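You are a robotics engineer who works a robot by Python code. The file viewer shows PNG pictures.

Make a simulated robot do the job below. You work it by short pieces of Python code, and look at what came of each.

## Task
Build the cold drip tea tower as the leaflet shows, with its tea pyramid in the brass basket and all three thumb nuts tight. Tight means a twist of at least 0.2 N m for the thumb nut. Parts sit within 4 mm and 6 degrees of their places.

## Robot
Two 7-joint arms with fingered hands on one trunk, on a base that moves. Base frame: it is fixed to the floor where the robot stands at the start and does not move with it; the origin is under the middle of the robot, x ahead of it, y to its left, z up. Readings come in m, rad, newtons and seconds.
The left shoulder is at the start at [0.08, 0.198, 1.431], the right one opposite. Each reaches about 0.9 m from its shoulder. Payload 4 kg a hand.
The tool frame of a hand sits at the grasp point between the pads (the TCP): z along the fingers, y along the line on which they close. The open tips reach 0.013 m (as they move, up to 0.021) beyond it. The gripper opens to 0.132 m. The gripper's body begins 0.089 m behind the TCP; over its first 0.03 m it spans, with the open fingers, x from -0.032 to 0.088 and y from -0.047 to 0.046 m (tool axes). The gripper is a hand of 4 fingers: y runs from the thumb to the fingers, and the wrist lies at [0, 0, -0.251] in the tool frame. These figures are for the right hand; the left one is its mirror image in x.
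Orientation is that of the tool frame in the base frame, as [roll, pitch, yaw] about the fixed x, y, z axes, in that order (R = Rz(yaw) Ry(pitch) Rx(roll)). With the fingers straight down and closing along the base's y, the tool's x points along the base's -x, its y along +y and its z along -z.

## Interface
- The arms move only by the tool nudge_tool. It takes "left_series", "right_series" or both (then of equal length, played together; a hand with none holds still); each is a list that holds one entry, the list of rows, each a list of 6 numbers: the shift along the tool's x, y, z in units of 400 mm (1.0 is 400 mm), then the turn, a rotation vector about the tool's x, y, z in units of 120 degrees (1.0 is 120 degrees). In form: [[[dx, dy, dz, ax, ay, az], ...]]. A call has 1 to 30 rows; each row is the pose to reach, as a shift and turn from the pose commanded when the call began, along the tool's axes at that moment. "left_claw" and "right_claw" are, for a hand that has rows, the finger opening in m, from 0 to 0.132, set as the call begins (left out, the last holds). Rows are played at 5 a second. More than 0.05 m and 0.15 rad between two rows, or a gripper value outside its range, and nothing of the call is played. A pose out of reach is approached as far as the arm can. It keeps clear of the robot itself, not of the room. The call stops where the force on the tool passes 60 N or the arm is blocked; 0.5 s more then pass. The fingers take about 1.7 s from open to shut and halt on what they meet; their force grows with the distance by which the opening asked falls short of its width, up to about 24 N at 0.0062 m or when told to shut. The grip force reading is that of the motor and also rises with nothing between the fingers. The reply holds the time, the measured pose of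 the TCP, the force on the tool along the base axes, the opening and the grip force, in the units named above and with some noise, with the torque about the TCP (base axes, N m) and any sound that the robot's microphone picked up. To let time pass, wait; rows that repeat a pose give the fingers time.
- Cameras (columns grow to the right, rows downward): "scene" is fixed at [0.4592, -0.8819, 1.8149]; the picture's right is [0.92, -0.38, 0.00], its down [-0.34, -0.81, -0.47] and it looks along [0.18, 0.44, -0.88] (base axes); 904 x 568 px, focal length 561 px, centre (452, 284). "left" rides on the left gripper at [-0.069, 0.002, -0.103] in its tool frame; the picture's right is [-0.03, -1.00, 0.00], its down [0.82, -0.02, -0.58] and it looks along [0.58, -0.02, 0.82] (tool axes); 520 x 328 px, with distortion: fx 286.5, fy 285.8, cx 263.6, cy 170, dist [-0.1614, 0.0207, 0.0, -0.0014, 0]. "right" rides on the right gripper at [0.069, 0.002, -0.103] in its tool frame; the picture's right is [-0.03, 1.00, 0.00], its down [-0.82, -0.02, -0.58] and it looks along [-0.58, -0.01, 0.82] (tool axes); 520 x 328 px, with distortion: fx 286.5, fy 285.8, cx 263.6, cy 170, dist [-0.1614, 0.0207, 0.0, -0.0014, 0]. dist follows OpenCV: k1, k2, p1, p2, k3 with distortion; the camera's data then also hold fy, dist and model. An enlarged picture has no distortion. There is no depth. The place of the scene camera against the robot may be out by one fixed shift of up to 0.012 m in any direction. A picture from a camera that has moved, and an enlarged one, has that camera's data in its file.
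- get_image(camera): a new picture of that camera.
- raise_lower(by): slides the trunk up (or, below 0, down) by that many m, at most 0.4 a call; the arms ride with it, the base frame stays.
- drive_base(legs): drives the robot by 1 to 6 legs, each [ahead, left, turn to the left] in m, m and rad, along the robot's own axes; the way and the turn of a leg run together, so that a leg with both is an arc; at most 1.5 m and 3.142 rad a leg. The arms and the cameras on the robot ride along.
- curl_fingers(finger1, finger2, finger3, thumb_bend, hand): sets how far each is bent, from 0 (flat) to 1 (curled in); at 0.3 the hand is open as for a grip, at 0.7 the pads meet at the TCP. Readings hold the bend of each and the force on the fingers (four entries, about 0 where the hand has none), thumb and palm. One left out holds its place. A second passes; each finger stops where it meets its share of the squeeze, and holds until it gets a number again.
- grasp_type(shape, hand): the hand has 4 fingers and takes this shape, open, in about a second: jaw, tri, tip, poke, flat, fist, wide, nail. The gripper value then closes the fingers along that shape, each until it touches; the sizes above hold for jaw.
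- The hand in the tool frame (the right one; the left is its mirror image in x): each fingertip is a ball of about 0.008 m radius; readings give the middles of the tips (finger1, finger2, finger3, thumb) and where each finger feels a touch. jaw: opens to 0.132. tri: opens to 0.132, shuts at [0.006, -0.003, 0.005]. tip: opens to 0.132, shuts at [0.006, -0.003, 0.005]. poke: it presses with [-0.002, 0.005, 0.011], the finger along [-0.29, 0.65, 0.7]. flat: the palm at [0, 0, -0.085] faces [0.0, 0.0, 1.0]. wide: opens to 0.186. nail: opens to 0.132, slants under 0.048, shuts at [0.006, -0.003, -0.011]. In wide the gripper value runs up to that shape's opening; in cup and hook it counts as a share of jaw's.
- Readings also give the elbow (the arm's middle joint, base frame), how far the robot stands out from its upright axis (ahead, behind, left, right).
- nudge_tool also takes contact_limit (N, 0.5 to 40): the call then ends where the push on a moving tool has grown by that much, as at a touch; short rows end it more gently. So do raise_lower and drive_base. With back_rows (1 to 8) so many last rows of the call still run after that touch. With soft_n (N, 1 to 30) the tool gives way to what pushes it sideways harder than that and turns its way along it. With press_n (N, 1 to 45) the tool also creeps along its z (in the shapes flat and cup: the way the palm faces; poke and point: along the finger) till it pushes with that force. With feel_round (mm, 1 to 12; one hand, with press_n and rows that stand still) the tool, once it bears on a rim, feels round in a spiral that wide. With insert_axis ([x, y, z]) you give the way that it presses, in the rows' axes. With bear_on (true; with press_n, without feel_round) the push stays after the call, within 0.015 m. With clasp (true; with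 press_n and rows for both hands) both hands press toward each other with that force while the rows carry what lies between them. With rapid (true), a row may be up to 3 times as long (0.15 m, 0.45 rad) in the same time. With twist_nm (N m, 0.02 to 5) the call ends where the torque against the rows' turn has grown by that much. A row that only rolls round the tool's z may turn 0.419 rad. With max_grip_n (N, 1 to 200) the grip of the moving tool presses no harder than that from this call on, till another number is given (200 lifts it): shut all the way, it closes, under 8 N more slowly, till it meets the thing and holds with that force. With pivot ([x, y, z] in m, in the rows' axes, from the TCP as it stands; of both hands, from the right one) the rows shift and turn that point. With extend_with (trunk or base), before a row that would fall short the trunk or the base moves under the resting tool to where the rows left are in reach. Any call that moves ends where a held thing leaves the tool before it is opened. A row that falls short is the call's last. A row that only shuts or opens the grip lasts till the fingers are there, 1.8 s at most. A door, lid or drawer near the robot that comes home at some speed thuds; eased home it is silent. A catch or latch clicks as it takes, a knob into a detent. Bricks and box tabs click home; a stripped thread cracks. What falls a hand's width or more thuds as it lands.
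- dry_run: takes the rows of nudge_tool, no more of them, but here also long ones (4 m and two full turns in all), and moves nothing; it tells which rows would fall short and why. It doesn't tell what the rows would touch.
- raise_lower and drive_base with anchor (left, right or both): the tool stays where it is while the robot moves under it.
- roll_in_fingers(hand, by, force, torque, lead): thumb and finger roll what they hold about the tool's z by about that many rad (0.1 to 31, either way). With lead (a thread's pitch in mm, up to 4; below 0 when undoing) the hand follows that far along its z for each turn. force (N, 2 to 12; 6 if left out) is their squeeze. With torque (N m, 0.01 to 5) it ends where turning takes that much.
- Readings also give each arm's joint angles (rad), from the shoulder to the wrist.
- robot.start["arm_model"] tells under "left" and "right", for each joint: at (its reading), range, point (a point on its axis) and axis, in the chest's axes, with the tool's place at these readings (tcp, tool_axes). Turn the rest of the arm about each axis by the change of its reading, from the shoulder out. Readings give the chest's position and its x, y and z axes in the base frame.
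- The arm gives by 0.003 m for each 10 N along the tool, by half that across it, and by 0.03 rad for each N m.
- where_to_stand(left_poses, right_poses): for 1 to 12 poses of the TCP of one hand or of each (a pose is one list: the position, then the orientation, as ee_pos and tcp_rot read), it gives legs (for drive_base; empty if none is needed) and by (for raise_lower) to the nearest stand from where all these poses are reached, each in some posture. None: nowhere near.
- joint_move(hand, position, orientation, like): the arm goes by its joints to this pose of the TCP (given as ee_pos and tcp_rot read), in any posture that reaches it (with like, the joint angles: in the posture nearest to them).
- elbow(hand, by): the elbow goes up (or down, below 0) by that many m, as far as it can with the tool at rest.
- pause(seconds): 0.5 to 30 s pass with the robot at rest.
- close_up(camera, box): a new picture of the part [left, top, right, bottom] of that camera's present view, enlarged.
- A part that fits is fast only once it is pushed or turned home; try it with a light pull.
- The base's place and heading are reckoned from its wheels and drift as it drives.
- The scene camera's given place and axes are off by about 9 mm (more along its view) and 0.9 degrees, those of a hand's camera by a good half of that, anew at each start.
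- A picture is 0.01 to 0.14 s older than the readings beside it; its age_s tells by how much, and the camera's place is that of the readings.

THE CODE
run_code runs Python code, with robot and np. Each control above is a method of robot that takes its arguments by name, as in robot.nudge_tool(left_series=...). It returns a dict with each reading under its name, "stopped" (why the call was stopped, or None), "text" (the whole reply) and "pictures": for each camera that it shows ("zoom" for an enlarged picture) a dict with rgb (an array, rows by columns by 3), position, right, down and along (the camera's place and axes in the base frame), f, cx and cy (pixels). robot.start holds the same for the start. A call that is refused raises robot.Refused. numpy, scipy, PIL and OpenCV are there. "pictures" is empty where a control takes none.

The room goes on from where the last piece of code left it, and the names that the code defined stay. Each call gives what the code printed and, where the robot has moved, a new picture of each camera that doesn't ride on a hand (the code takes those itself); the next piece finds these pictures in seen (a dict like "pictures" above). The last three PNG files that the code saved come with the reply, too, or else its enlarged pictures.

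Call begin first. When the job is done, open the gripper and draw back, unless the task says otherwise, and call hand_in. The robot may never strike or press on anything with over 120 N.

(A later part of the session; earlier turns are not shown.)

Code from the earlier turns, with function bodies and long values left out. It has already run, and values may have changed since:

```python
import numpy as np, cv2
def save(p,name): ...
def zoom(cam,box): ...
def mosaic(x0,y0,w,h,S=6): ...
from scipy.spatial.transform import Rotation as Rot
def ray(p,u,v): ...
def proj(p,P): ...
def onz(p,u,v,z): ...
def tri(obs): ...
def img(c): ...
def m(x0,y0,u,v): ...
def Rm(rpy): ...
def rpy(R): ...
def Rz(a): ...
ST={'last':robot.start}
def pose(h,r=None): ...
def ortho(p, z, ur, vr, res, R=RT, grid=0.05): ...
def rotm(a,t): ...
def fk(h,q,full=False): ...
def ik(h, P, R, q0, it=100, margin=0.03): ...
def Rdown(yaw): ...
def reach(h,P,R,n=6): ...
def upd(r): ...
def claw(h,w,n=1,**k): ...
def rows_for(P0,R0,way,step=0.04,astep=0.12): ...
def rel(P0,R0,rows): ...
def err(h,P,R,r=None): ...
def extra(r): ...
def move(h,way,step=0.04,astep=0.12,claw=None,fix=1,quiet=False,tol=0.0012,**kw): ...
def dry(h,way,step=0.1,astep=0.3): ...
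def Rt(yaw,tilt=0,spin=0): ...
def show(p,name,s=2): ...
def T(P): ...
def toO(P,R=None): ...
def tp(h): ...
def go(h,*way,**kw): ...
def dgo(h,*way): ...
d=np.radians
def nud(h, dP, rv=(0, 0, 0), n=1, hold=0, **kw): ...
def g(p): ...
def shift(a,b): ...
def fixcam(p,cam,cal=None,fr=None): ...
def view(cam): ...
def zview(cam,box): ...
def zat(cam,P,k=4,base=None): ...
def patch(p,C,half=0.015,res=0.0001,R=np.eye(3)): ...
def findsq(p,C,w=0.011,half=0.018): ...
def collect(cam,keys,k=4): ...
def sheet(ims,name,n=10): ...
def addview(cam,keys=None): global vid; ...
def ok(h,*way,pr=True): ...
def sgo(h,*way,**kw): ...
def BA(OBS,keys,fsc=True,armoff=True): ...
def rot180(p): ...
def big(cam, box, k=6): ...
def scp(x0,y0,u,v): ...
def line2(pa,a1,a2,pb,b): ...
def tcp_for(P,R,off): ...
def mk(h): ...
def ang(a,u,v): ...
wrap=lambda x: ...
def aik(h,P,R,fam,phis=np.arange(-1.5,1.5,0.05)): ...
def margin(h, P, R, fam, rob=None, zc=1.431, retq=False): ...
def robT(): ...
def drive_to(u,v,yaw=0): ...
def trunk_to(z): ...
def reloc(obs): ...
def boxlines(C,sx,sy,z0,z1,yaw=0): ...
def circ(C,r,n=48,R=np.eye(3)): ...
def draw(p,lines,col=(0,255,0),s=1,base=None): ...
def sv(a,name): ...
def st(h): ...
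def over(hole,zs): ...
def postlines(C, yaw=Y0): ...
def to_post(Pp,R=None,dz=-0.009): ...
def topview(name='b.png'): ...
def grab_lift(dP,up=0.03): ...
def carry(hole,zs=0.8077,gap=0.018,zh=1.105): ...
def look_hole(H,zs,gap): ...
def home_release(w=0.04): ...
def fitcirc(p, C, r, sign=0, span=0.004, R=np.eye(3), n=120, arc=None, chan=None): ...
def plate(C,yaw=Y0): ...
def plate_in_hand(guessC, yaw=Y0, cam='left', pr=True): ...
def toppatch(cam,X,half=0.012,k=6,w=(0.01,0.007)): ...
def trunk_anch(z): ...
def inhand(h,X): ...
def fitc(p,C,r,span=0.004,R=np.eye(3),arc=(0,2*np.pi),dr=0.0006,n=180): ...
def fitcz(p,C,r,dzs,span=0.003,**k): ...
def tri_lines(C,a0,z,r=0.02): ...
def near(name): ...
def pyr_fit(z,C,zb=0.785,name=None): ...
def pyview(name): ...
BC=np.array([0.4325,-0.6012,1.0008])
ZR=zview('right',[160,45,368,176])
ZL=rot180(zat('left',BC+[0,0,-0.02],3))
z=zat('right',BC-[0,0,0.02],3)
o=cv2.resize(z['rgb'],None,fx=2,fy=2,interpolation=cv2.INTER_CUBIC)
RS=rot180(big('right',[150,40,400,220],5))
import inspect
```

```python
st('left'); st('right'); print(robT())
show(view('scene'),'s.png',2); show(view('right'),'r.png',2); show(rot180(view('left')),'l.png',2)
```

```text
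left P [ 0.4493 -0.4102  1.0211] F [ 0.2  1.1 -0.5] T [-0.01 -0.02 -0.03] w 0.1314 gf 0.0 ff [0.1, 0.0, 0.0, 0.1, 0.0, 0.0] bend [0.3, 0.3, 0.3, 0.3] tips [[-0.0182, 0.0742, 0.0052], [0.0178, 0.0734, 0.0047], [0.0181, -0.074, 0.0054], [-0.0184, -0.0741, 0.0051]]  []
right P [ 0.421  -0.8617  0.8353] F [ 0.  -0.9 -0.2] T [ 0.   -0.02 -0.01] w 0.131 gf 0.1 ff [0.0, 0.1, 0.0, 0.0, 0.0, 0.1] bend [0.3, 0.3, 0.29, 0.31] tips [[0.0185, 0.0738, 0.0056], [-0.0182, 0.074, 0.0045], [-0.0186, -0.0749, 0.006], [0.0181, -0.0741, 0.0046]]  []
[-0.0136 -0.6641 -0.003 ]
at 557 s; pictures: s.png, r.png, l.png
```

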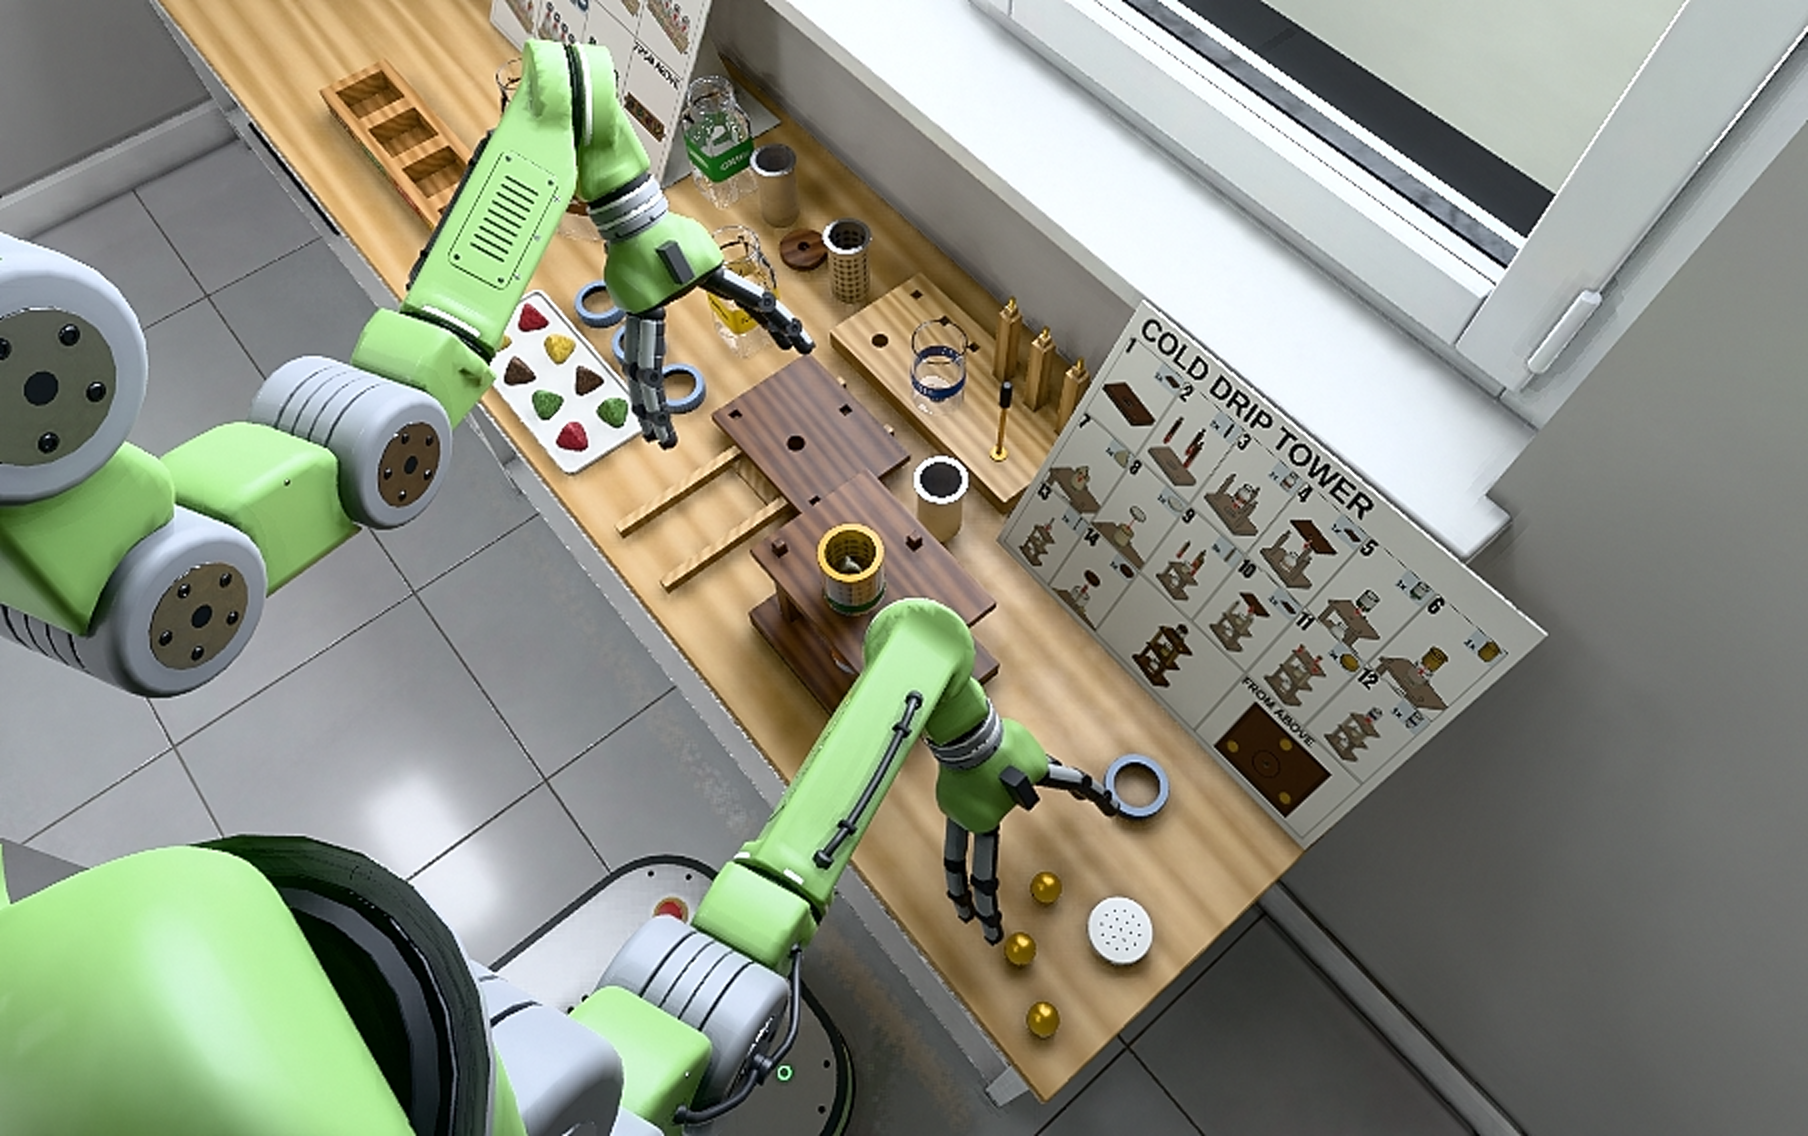

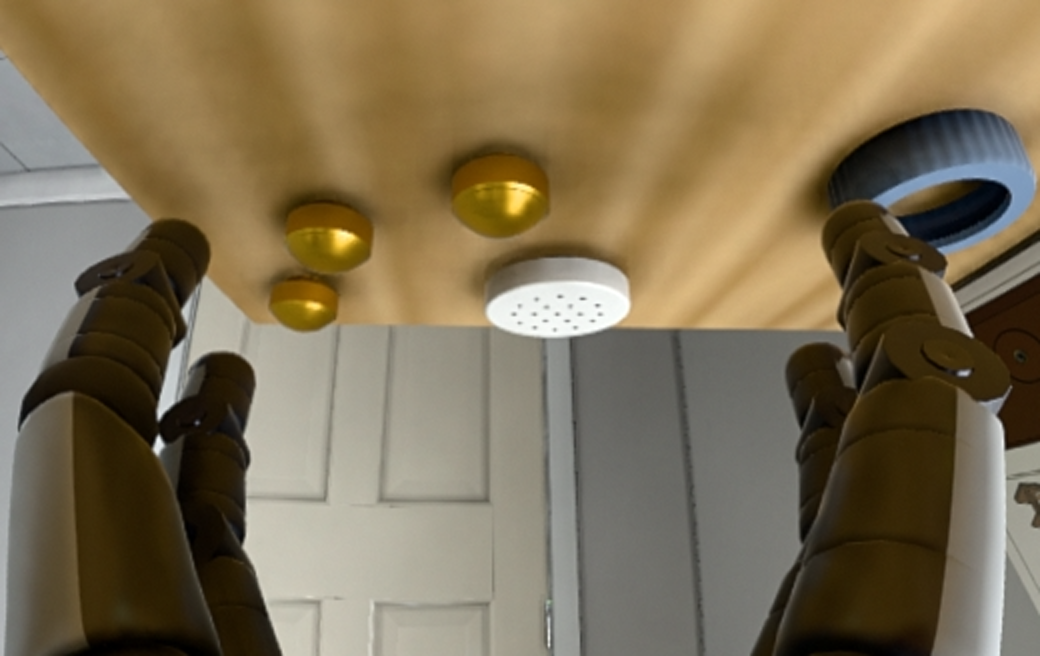

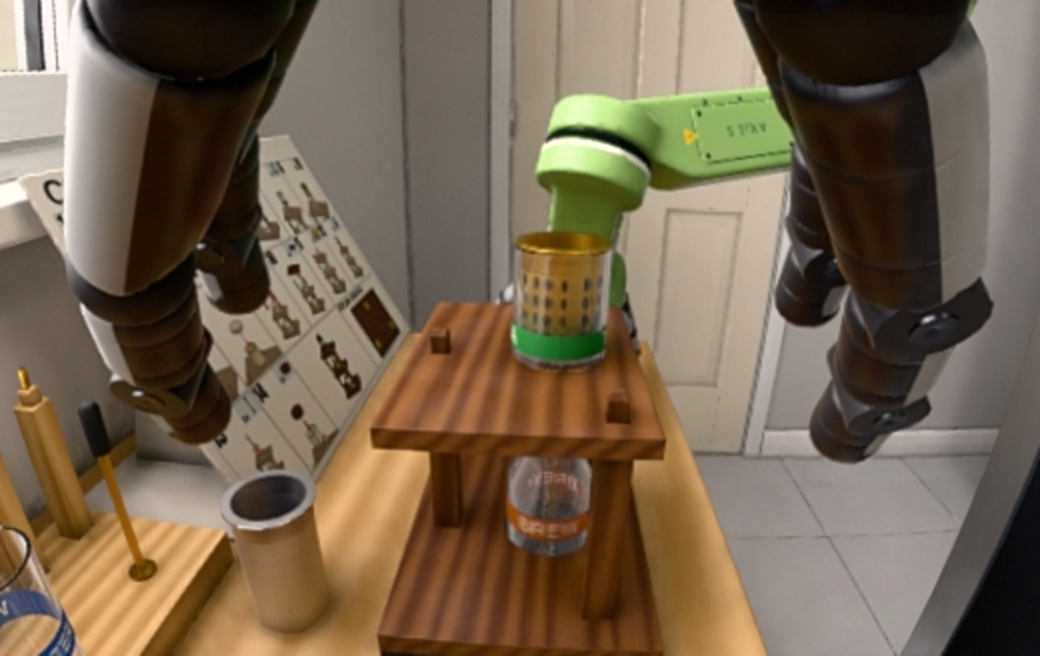

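```python
X,e=tri([(RS,664,326),scp(450,310,661,928)]); print(X,e)
RS2=rot180(big('right',[120,60,330,180],6))
for z in [0.790,0.792,0.794,0.796]:
    C=onz(RS,664,326,z); print(z,C,np.linalg.norm(onz(RS,481,326,z)-onz(RS,846,326,z)))
o=draw(RS2,circ(X,0.027)+circ(X-[0,0,0.008],0.027))
sv(o,'a.png'); save(RS2,'b.png'); print(RS2['rgb'].shape, RS2['position'])
```

```text
[ 0.4418 -0.9506  0.795 ] [1.2, 1.2]
0.79 [ 0.4448 -0.9639  0.79  ] 0.06024284862822799
0.792 [ 0.4441 -0.9589  0.792 ] 0.058860978152476186
0.794 [ 0.4434 -0.9539  0.794 ] 0.057479107676724366
0.796 [ 0.4428 -0.9489  0.796 ] 0.05609723720097249
(772, 1336, 3) [ 0.4153 -0.7463  0.8772]
at 557 s; pictures: a.png, b.png
```

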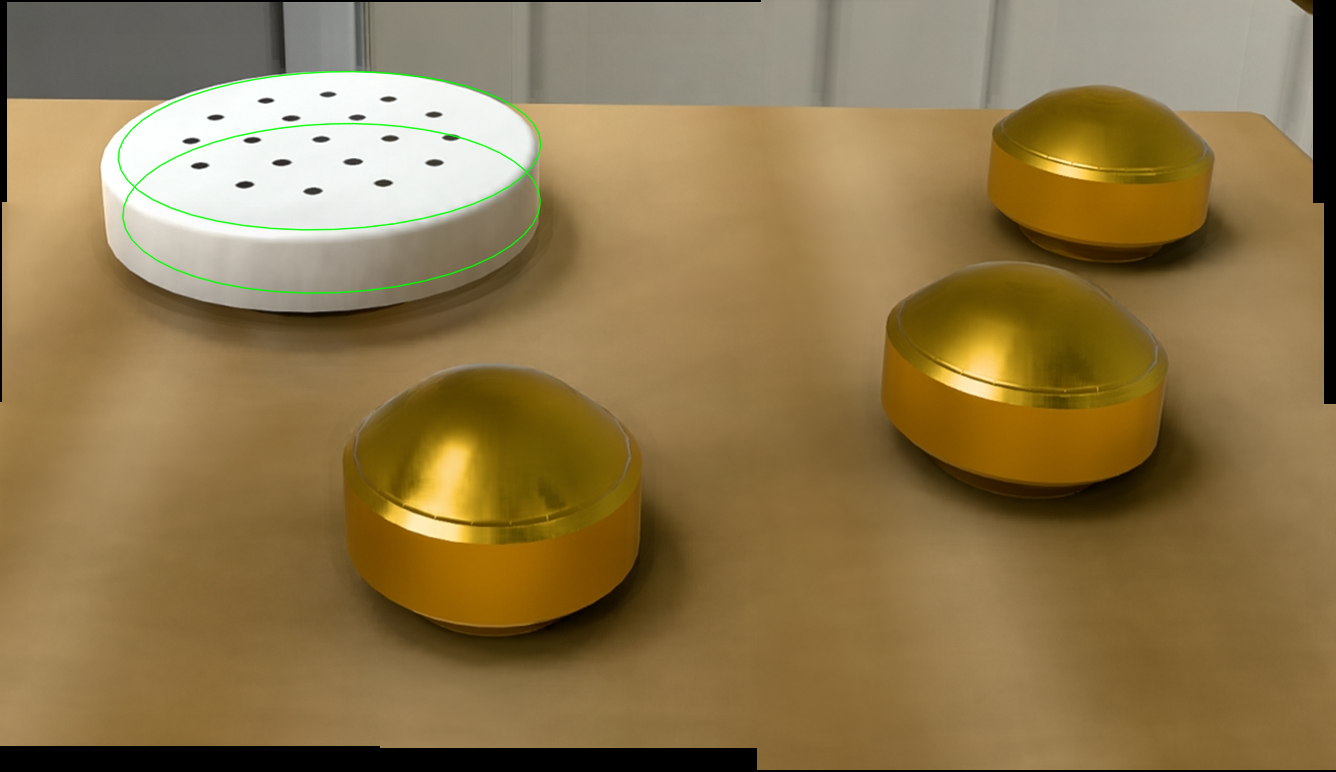

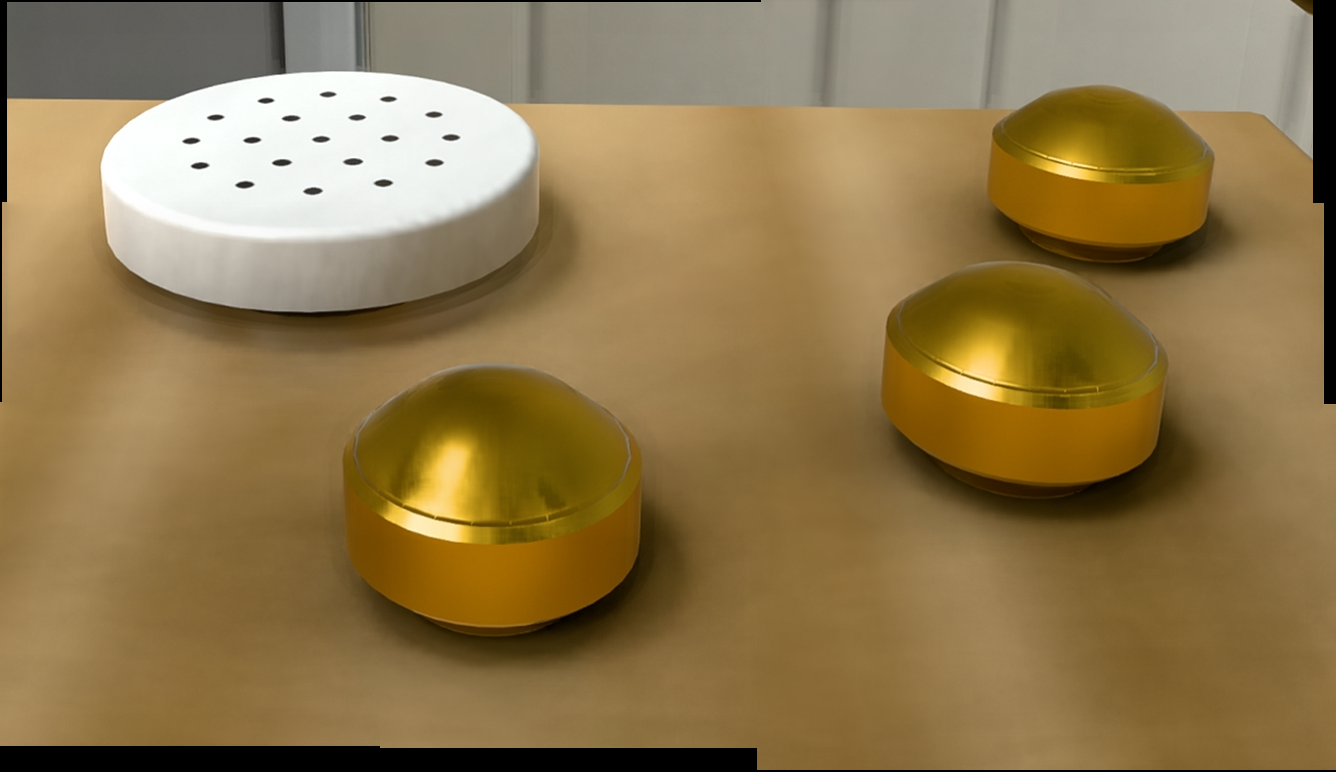

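```python
for y in [-60,-45,-30,-15,0]:
    print(y,[round(margin('right',P,Rt(d(y),0),1,zc=ST['last']['chest position'][2]),2) for P in [(0.442,-0.951,0.795),(0.442,-0.951,1.04),(0.433,-0.6,1.05),(0.433,-0.6,1.01)]])
RSV=Rt(d(-30),0)
r=sgo('right',np.array([0.43,-0.89,0.88]),(np.array([0.442,-0.951,0.87]),RSV),(np.array([0.442,-0.951,0.835]),RSV),claw=0.075)
p=view('right'); show(p,'r.png',2)
u,v=proj(p,[0.442,-0.951,0.795]); RT1=big('right',[u-70,v-60,u+70,v+60],6); sv(draw(RT1,circ([0.442,-0.951,0.795],0.028)),'a.png')
```

```text
-60 [np.float64(0.29), np.float64(0.27), np.float64(0.34), np.float64(0.51)]
-45 [np.float64(0.29), np.float64(0.27), np.float64(0.34), np.float64(0.51)]
-30 [np.float64(0.29), np.float64(0.27), np.float64(0.34), np.float64(0.51)]
-15 [np.float64(0.29), np.float64(0.27), np.float64(0.34), np.float64(0.51)]
0 [np.float64(0.29), np.float64(0.27), np.float64(0.34), np.float64(0.5)]
right at [ 0.4418 -0.9497  0.8339] err mm [ 0.2 -1.3  1.1] deg [-0.1  0.3 -0.1] F [ 0.8 -0.6  0.8] w 0.0752
at 561 s; pictures: scene, r.png, a.png
```

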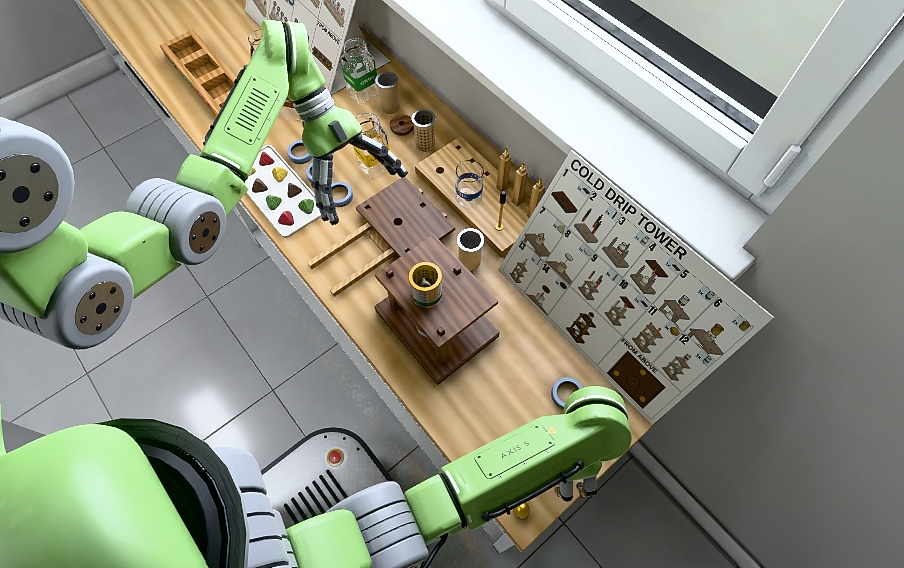

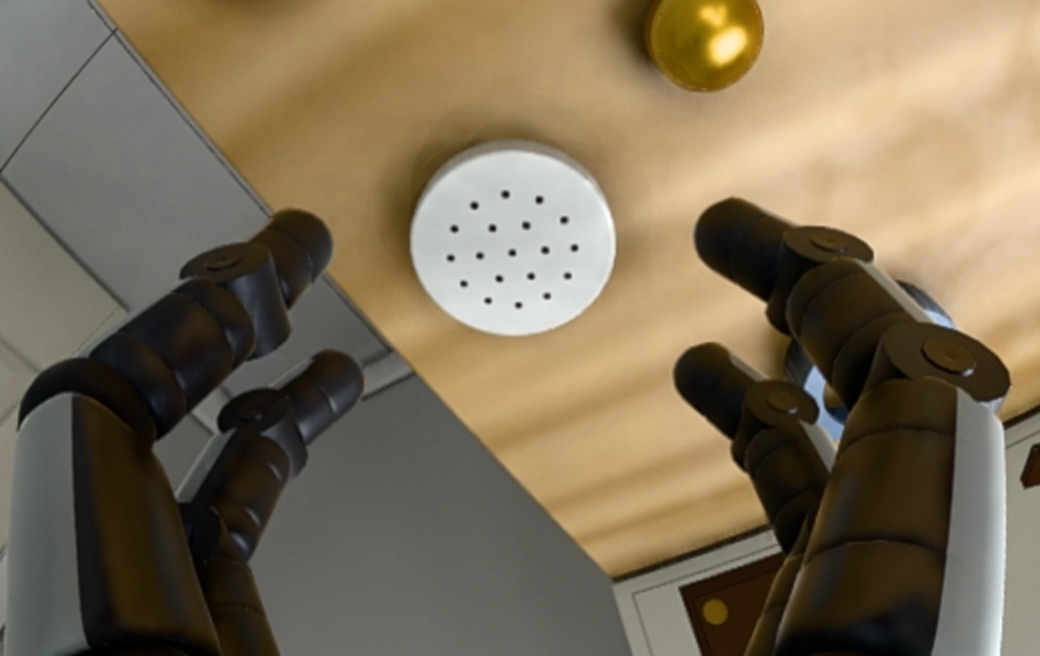

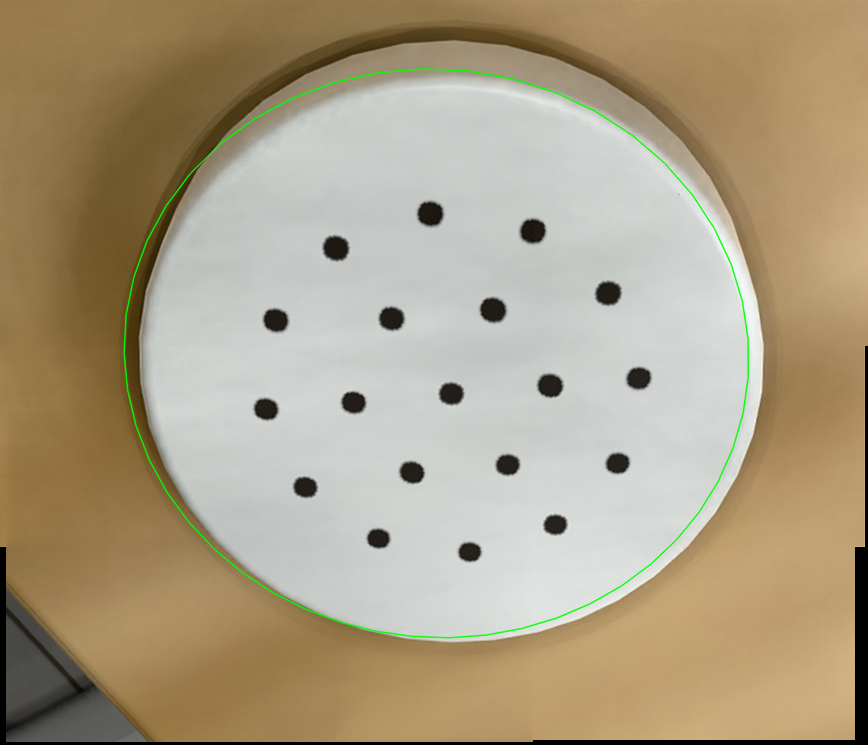

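```python
XS,e=tri([(RT1,451,394),(RS2,321,139)]); print(XS,e)
def dots(p,near,thr=90):
    g=cv2.cvtColor(p['rgb'],cv2.COLOR_RGB2GRAY); n,lab,stt,cen=cv2.connectedComponentsWithStats((g<thr).astype(np.uint8))
    return np.array([c for c,s in zip(cen[1:],stt[1:]) if 80<s[4]<2500 and s[2]<60 and s[3]<60 and np.linalg.norm(c-near[:2])<near[2]])
D=dots(RT1,np.array([451,394,230])); W=np.array([onz(RT1,a,b,XS[2]) for a,b in D]); Wc=W-W.mean(0)
print(len(D),W.mean(0),np.sort(np.linalg.norm(Wc,axis=1)*1000).round(2))
claw('right',0.058,3)
go('right',(np.array([XS[0],XS[1],0.812]),RSV))
r=go('right',(np.array([XS[0],XS[1],0.7958]),RSV),contact_limit=3); st('right')
show(view('right'),'r.png',2)
```

```text
[ 0.4432 -0.9503  0.7956] [0.2, 0.2]
19 [ 0.4433 -0.9503  0.7956] [ 0.    8.9   8.91  8.93  8.94  8.94  8.94 16.81 16.83 16.84 16.85 16.88 16.88 16.88 16.89 16.89 16.9  16.91 16.91]
right at [ 0.4424 -0.951   0.8133] err mm [ 0.7  0.7 -1.3] deg [ 0.1 -0.3 -0. ] F [-0.3 -0.2 -0.1] w 0.0576
right at [ 0.4445 -0.95    0.7961] err mm [-1.4 -0.3 -0.3] deg [0.1 0.3 0.1] F [ 0.4 -0.2  0.6] w 0.0576
right P [ 0.4445 -0.95    0.7961] F [ 0.4 -0.2  0.6] T [-0.04  0.03  0.04] w 0.0576 gf 0.0 ff [0.0, 0.0, 0.0, 0.1, 0.0, 0.0] bend [0.53, 0.53, 0.53, 0.52] tips [[0.0181, 0.0368, 0.0049], [-0.0176, 0.0366, 0.0052], [-0.018, -0.0355, 0.0043], [0.0177, -0.0368, 0.0044]]  []
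at 566 s; pictures: scene, r.png
```

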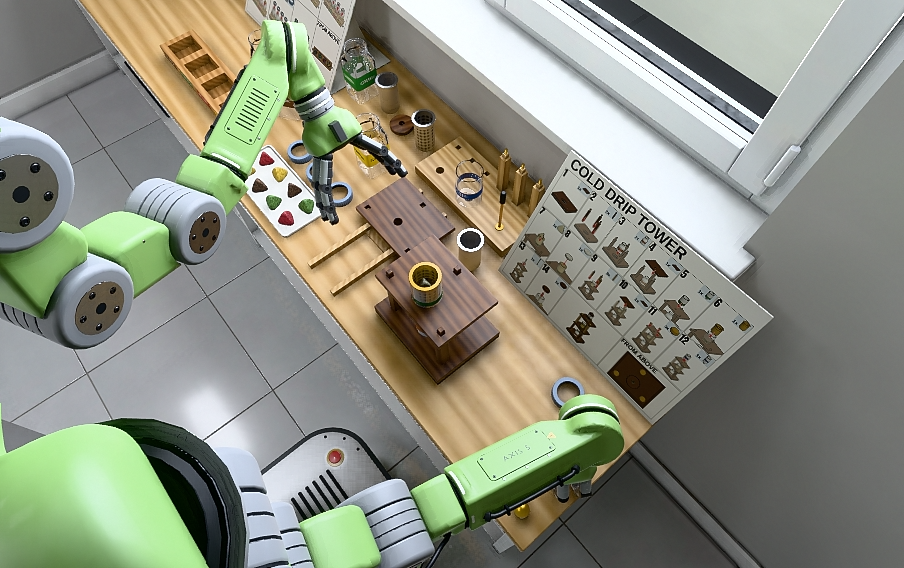

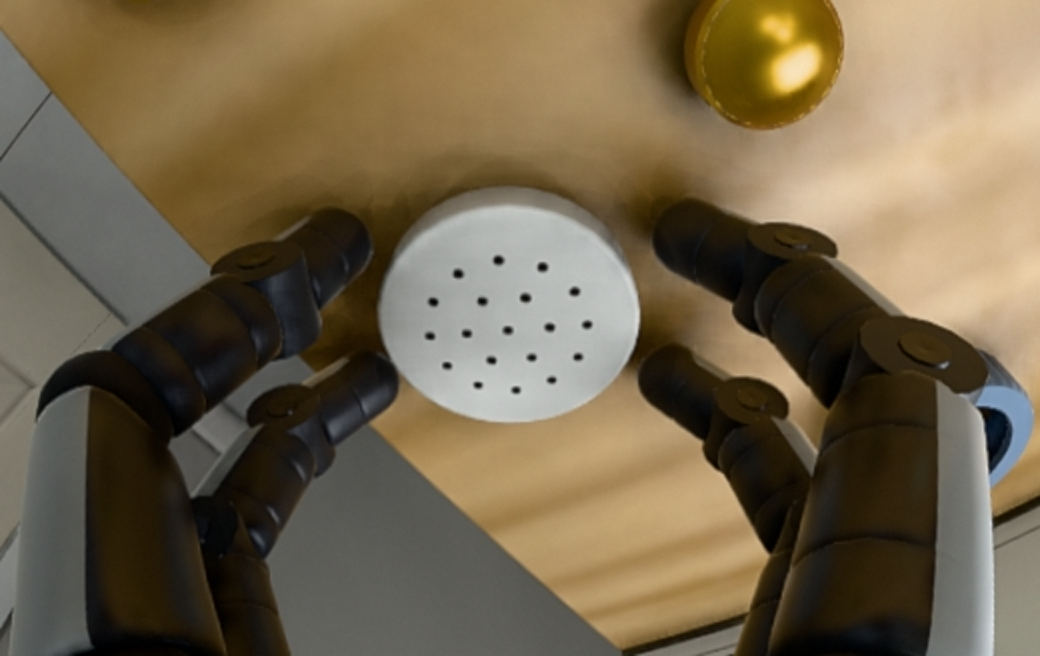

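```python
SPAT=Wc.copy(); SPAT[:,2]=0
from scipy.optimize import least_squares
def sieve_pose(C0,R0=np.eye(3),name='a.png'):
    b=view('right'); u,v=proj(b,C0); p=zat('right',C0,4,b)
    c=proj(p,C0); k=p['f']/b['f']
    D=dots(p,np.array([c[0],c[1],50*k]))
    def res(x):
        q=proj(p,C0+x[:3]+SPAT@(Rot.from_rotvec(x[3:]).as_matrix()@R0).T)
        dd=np.linalg.norm(D[:,None]-q[None],axis=2).argmin(1); return (D-q[dd]).ravel()
    x0=np.zeros(6); x0[:3]=onz(p,*D.mean(0),C0[2])-C0
    s=least_squares(res,x0,x_scale=[1e-3]*3+[1e-2]*3,loss='soft_l1'); x=s.x
    C=C0+x[:3]; R=Rot.from_rotvec(x[3:]).as_matrix()@R0
    print('dots',len(D),'rms',np.sqrt((s.fun**2).mean()).round(2),'C',C,'normal deg',np.degrees(R[:2,2]).round(1),'inhand',inhand('right',C))
    return C,R,p
nud('right',[-0.0006,0,-0.001],n=1,hold=1)
claw('right',0.035,8,max_grip_n=9); st('right')
C,R,p=sieve_pose(XS)
r=nud('right',[0,0,0.015],n=3,hold=2); st('right')
C,R,p=sieve_pose(C+[0,0,0.015],R)
show(view('right'),'r.png',2)
```

```text
right P [ 0.4422 -0.9497  0.7937] F [1.2 0.2 2.6] T [ 0.04 -0.01 -0.01] w 0.0429 gf 9.1 ff [7.8, 6.0, 7.3, 0.1, 5.7, 0.0] bend [0.58, 0.59, 0.58, 0.57] tips [[0.0176, 0.028, 0.004], [-0.0177, 0.0271, 0.0036], [-0.0179, -0.027, 0.0041], [0.0178, -0.028, 0.0038]]  [('right_touch', [[0.0166, 0.023, 0.0065], [-0.0161, 0.0211, 0.0052], [-0.0158, -0.023, 0.0059], [0.016, -0.0229, 0.0046]])]
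dots 19 rms 0.07 C [ 0.4422 -0.9487  0.7959] normal deg [ 0.  -0.2] inhand [ 0.5  0.9 -2.2]
right P [ 0.4431 -0.9502  0.8088] F [0.9 0.1 0.5] T [-0.04 -0.02  0.03] w 0.0429 gf 9.4 ff [6.5, 6.0, 6.5, 0.0, 5.7, 0.0] bend [0.58, 0.59, 0.58, 0.57] tips [[0.0176, 0.028, 0.004], [-0.0177, 0.0271, 0.0036], [-0.0179, -0.027, 0.0041], [0.0178, -0.028, 0.0038]]  [('right_touch', [[0.0157, 0.0231, 0.0056], [-0.0166, 0.0218, 0.0048], [-0.0148, -0.0231, 0.0051], [0.0155, -0.0225, 0.0046]])]
dots 19 rms 0.08 C [ 0.442  -0.949   0.8102] normal deg [ 0.1 -0.2] inhand [ 1.6  0.4 -1.4]
at 570 s; pictures: scene, r.png
```

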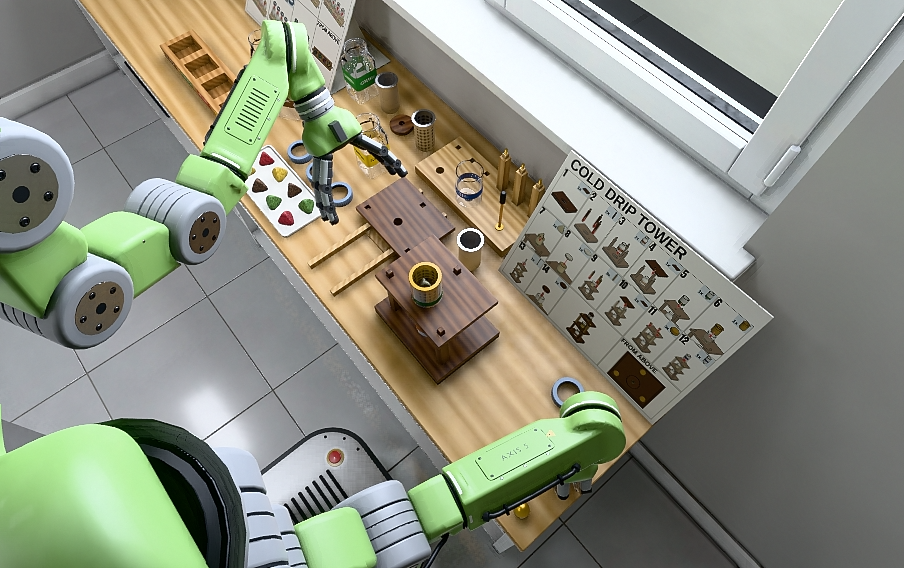

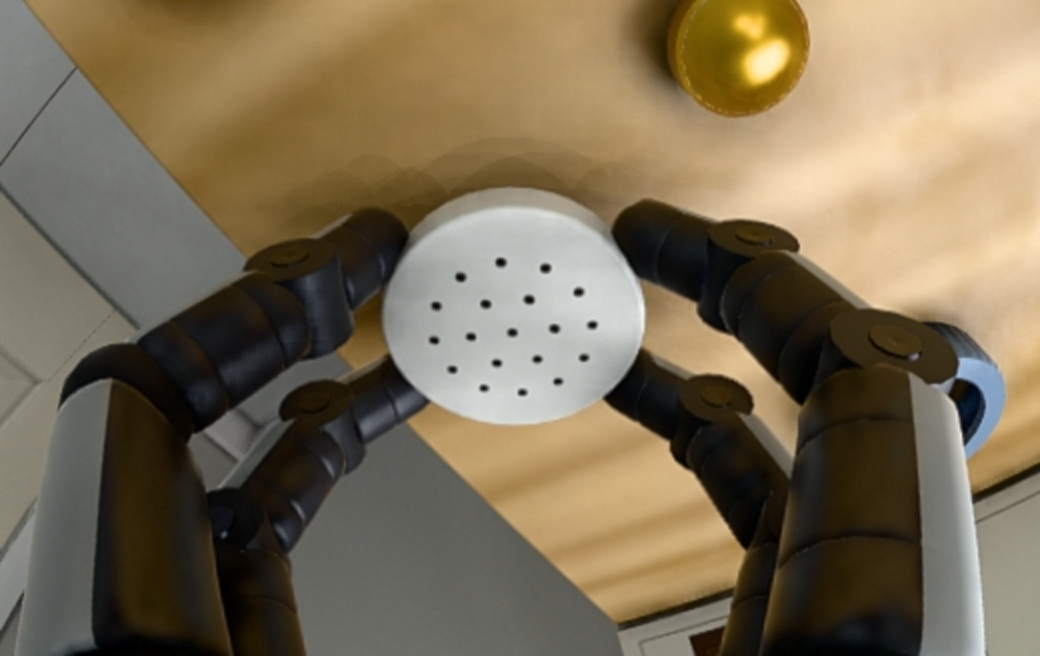

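```python
r=sgo('right',np.array([0.44,-0.90,0.90]),np.array([0.44,-0.82,1.05]),np.array([0.4327,-0.6013,1.05]),step=0.025); st('right')
C,R,p=sieve_pose(tp('right')[0]+[0,0,0.002],R)
pr=big('right',[190,50,340,220],6)
pl=rot180(view('left')); b=view('left'); u,v=proj(b,[0.433,-0.6,1.02]); pl=rot180(big('left',[u-45,v-50,u+45,v+45],6))
BCc=np.array([0.4327,-0.6013,1.0008])
L=circ(BCc,0.027)+circ(BCc,0.021)+circ(C,0.028)+circ(C-[0,0,0.010],0.028)
sv(draw(pr,L),'a.png'); sv(draw(pl,L,s=2),'b.png')
```

```text
right at [ 0.432  -0.6012  1.0497] err mm [ 0.7 -0.1  0.3] deg [ 0.3 -0.   0.1] F [-0.4 -0.2  0.4] w 0.0429
right P [ 0.432  -0.6012  1.0497] F [-0.4 -0.2  0.4] T [-0.02 -0.02  0.03] w 0.0429 gf 9.3 ff [6.8, 6.1, 6.9, 0.1, 6.0, 0.0] bend [0.58, 0.59, 0.58, 0.57] tips [[0.0176, 0.028, 0.004], [-0.0177, 0.0271, 0.0036], [-0.0177, -0.0279, 0.0054], [0.0189, -0.0281, 0.0045]]  [('right_touch', [[0.0153, 0.0239, 0.0049], [-0.0158, 0.0216, 0.0046], [-0.0145, -0.0234, 0.0052], [0.0162, -0.0225, 0.0049]])]
dots 15 rms 0.35 C [ 0.4328 -0.6018  1.0504] normal deg [-0.  0.] inhand [-1.1 -0.1 -0.7]
at 575 s; pictures: scene, a.png, b.png
```

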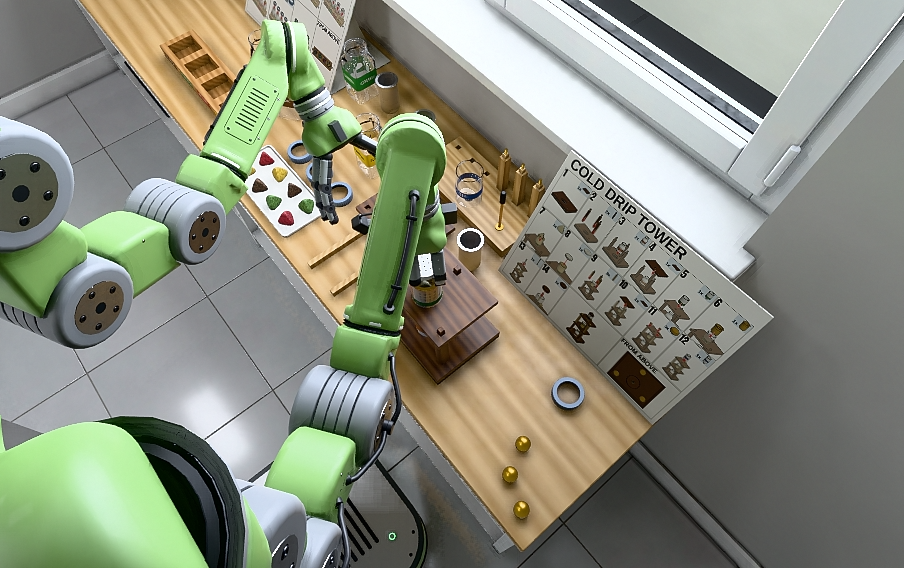

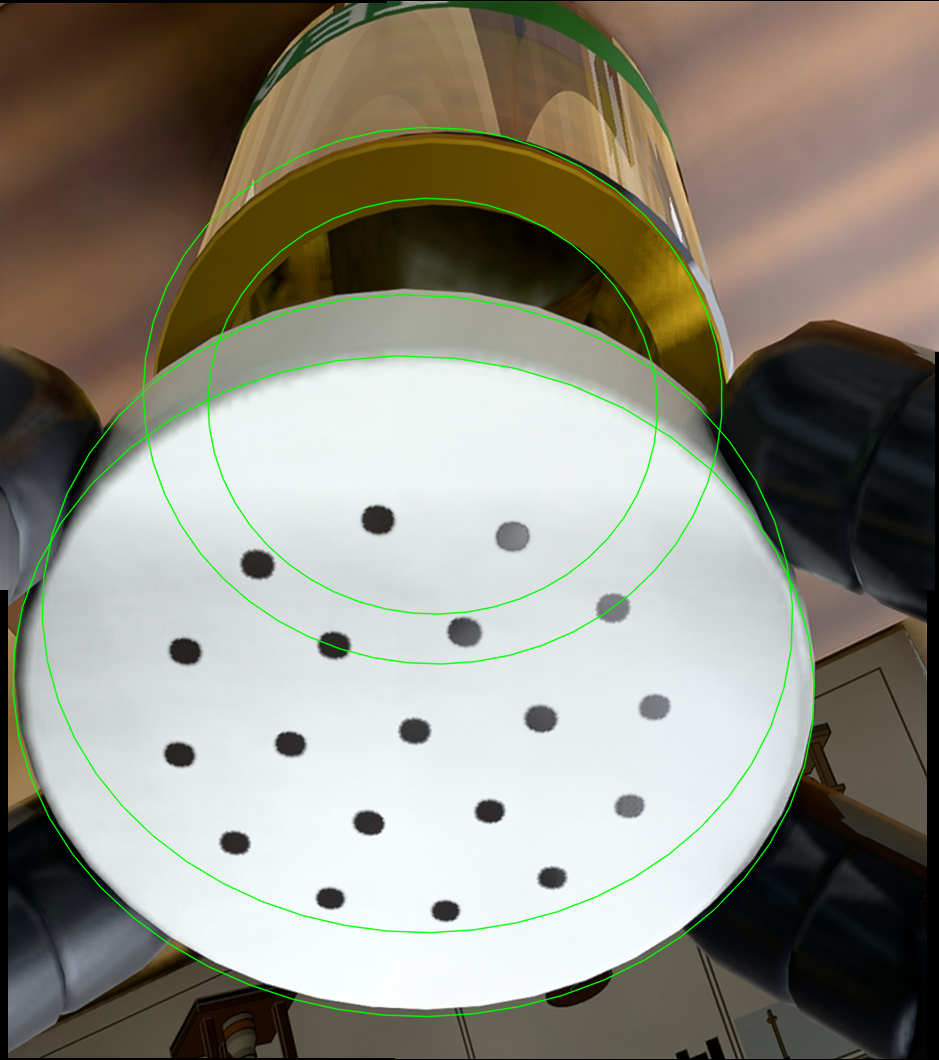

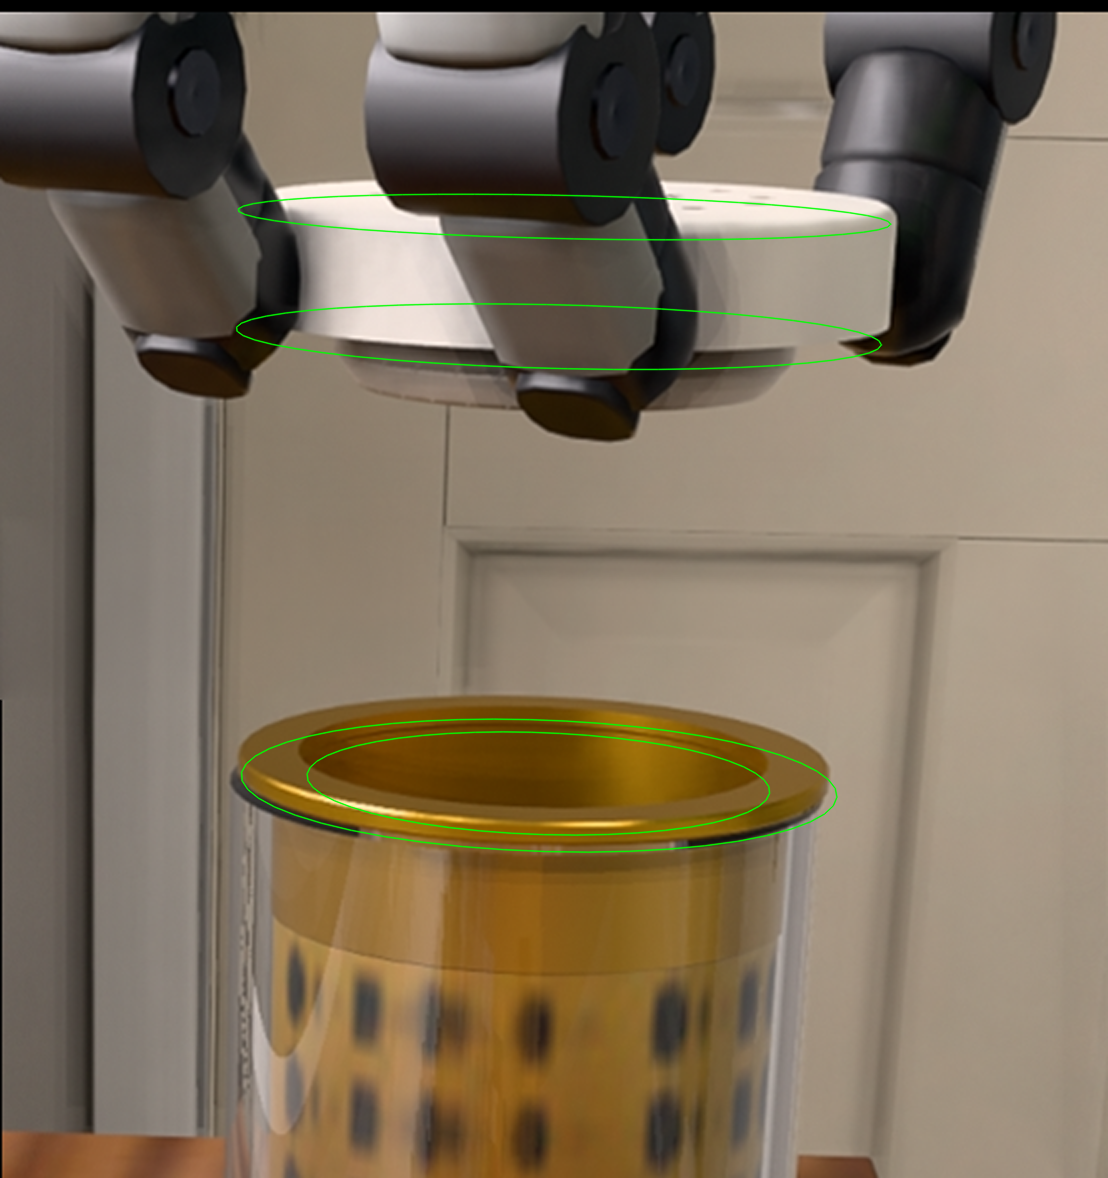

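```python
r=nud('right',[0.0008,0.0006,-0.029],n=6,hold=2,contact_limit=3); st('right')
C,R,p=sieve_pose(tp('right')[0]+[0,0,0.001],R)
pr=big('right',[190,60,340,150],6)
b=view('left'); u,v=proj(b,[0.433,-0.6,1.005]); pl=rot180(big('left',[u-45,v-27,u+45,v+27],6))
L=circ(BCc,0.027)+circ(BCc,0.021)+circ(C,0.028)+circ(C-[0,0,0.010],0.028)
sv(draw(pr,L),'a.png'); show(pl,'b.png',2)
```

```text
right P [ 0.4339 -0.5996  1.0243] F [-0.   0.2 -0.3] T [-0.01  0.01  0.  ] w 0.0429 gf 9.0 ff [6.8, 6.2, 6.8, 0.0, 6.1, 0.0] bend [0.58, 0.59, 0.58, 0.57] tips [[0.0176, 0.028, 0.004], [-0.0177, 0.0271, 0.0036], [-0.0183, -0.0272, 0.0039], [0.0189, -0.0281, 0.0045]]  [('right_touch', [[0.0155, 0.023, 0.0046], [-0.0164, 0.0221, 0.0051], [-0.0149, -0.0229, 0.005], [0.0154, -0.0235, 0.0059]])]
dots 16 rms 0.86 C [ 0.4327 -0.5987  1.0237] normal deg [-0.1  0.1] inhand [1.5 0.2 0.5]
at 577 s; pictures: scene, a.png, b.png
```

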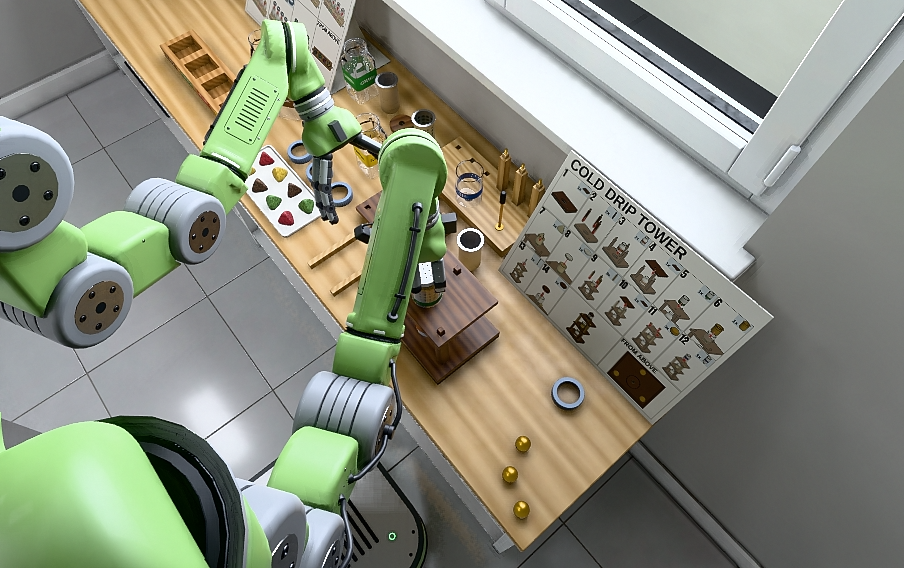

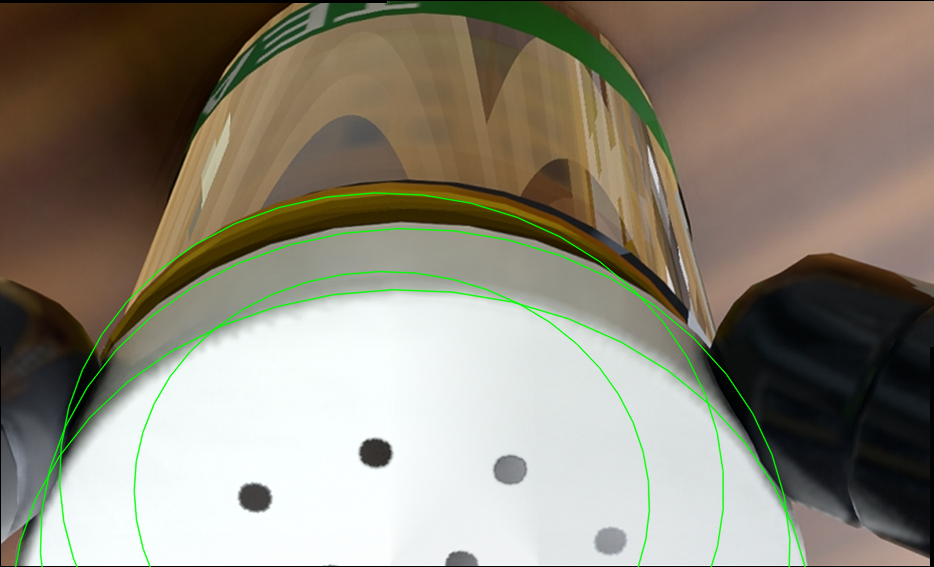

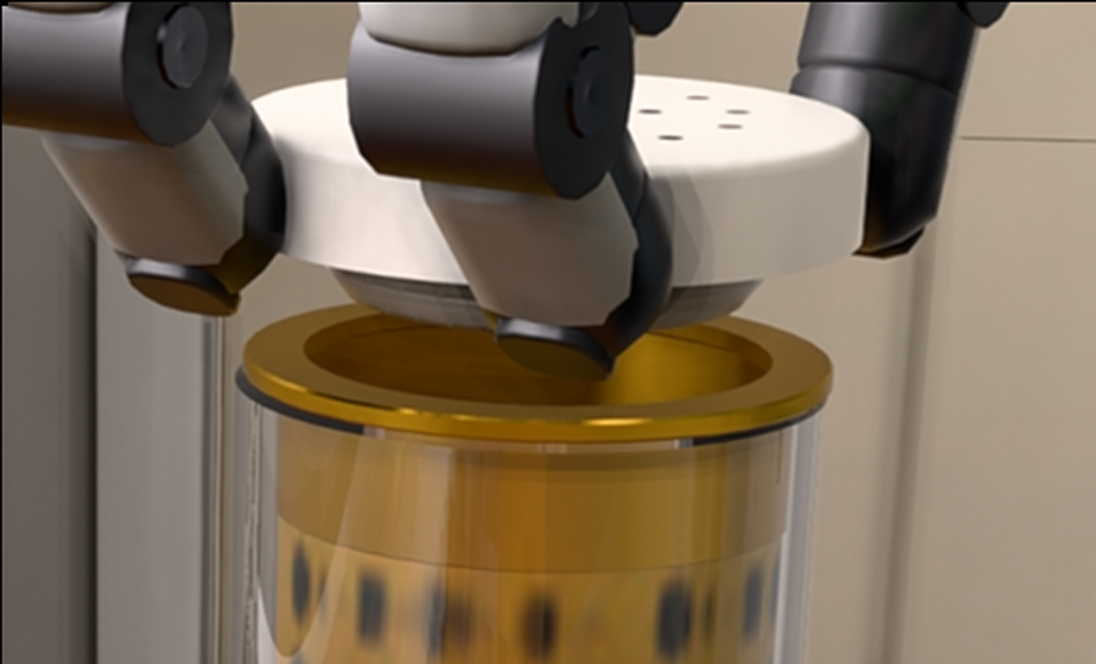

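```python
r=nud('right',[0.0005,-0.0012,-0.002],n=1,hold=1,contact_limit=3)
r=nud('right',[0,0,-0.012],n=12,hold=1,contact_limit=3); st('right')
def lookb(z=1.005):
    b=view('left'); u,v=proj(b,[0.433,-0.6,z]); return rot180(big('left',[u-45,v-27,u+45,v+27],6))
show(lookb(),'b.png',2)
C,R,p=sieve_pose(tp('right')[0]+[0,0,0.001],R)
```

```text
! stopped in row 12 (right hand): the force on the tool changed by as much as was asked; the commanded pose now lies on the row's line, as far along as the tool got stopped in row 12 (right hand): the force on the tool changed by as much as was asked; the commanded pose now lies on the row's line, as far along as the tool got
right P [ 0.4338 -0.6     1.0113] F [-1.5 -0.4  0.5] T [-0.01 -0.03  0.  ] w 0.0424 gf 9.2 ff [7.3, 6.4, 7.4, 0.0, 6.5, 0.0] bend [0.58, 0.59, 0.59, 0.57] tips [[0.0176, 0.028, 0.004], [-0.0177, 0.0271, 0.0036], [-0.0183, -0.0272, 0.0039], [0.0183, -0.0274, 0.0046]] stopped in row 12 (right hand): the force on the tool changed by as much as was asked; the commanded pose now lies on the row's line, as far along as the tool got [('right_touch', [[0.0161, 0.0233, 0.0054], [-0.0159, 0.0219, 0.0048], [-0.0152, -0.0231, 0.0049], [0.0161, -0.0228, 0.0051]])]
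dots 16 rms 0.79 C [ 0.4343 -0.5988  1.0115] normal deg [-0.3  0. ] inhand [ 0.2  1.2 -0.2]
at 581 s; pictures: scene, b.png
```

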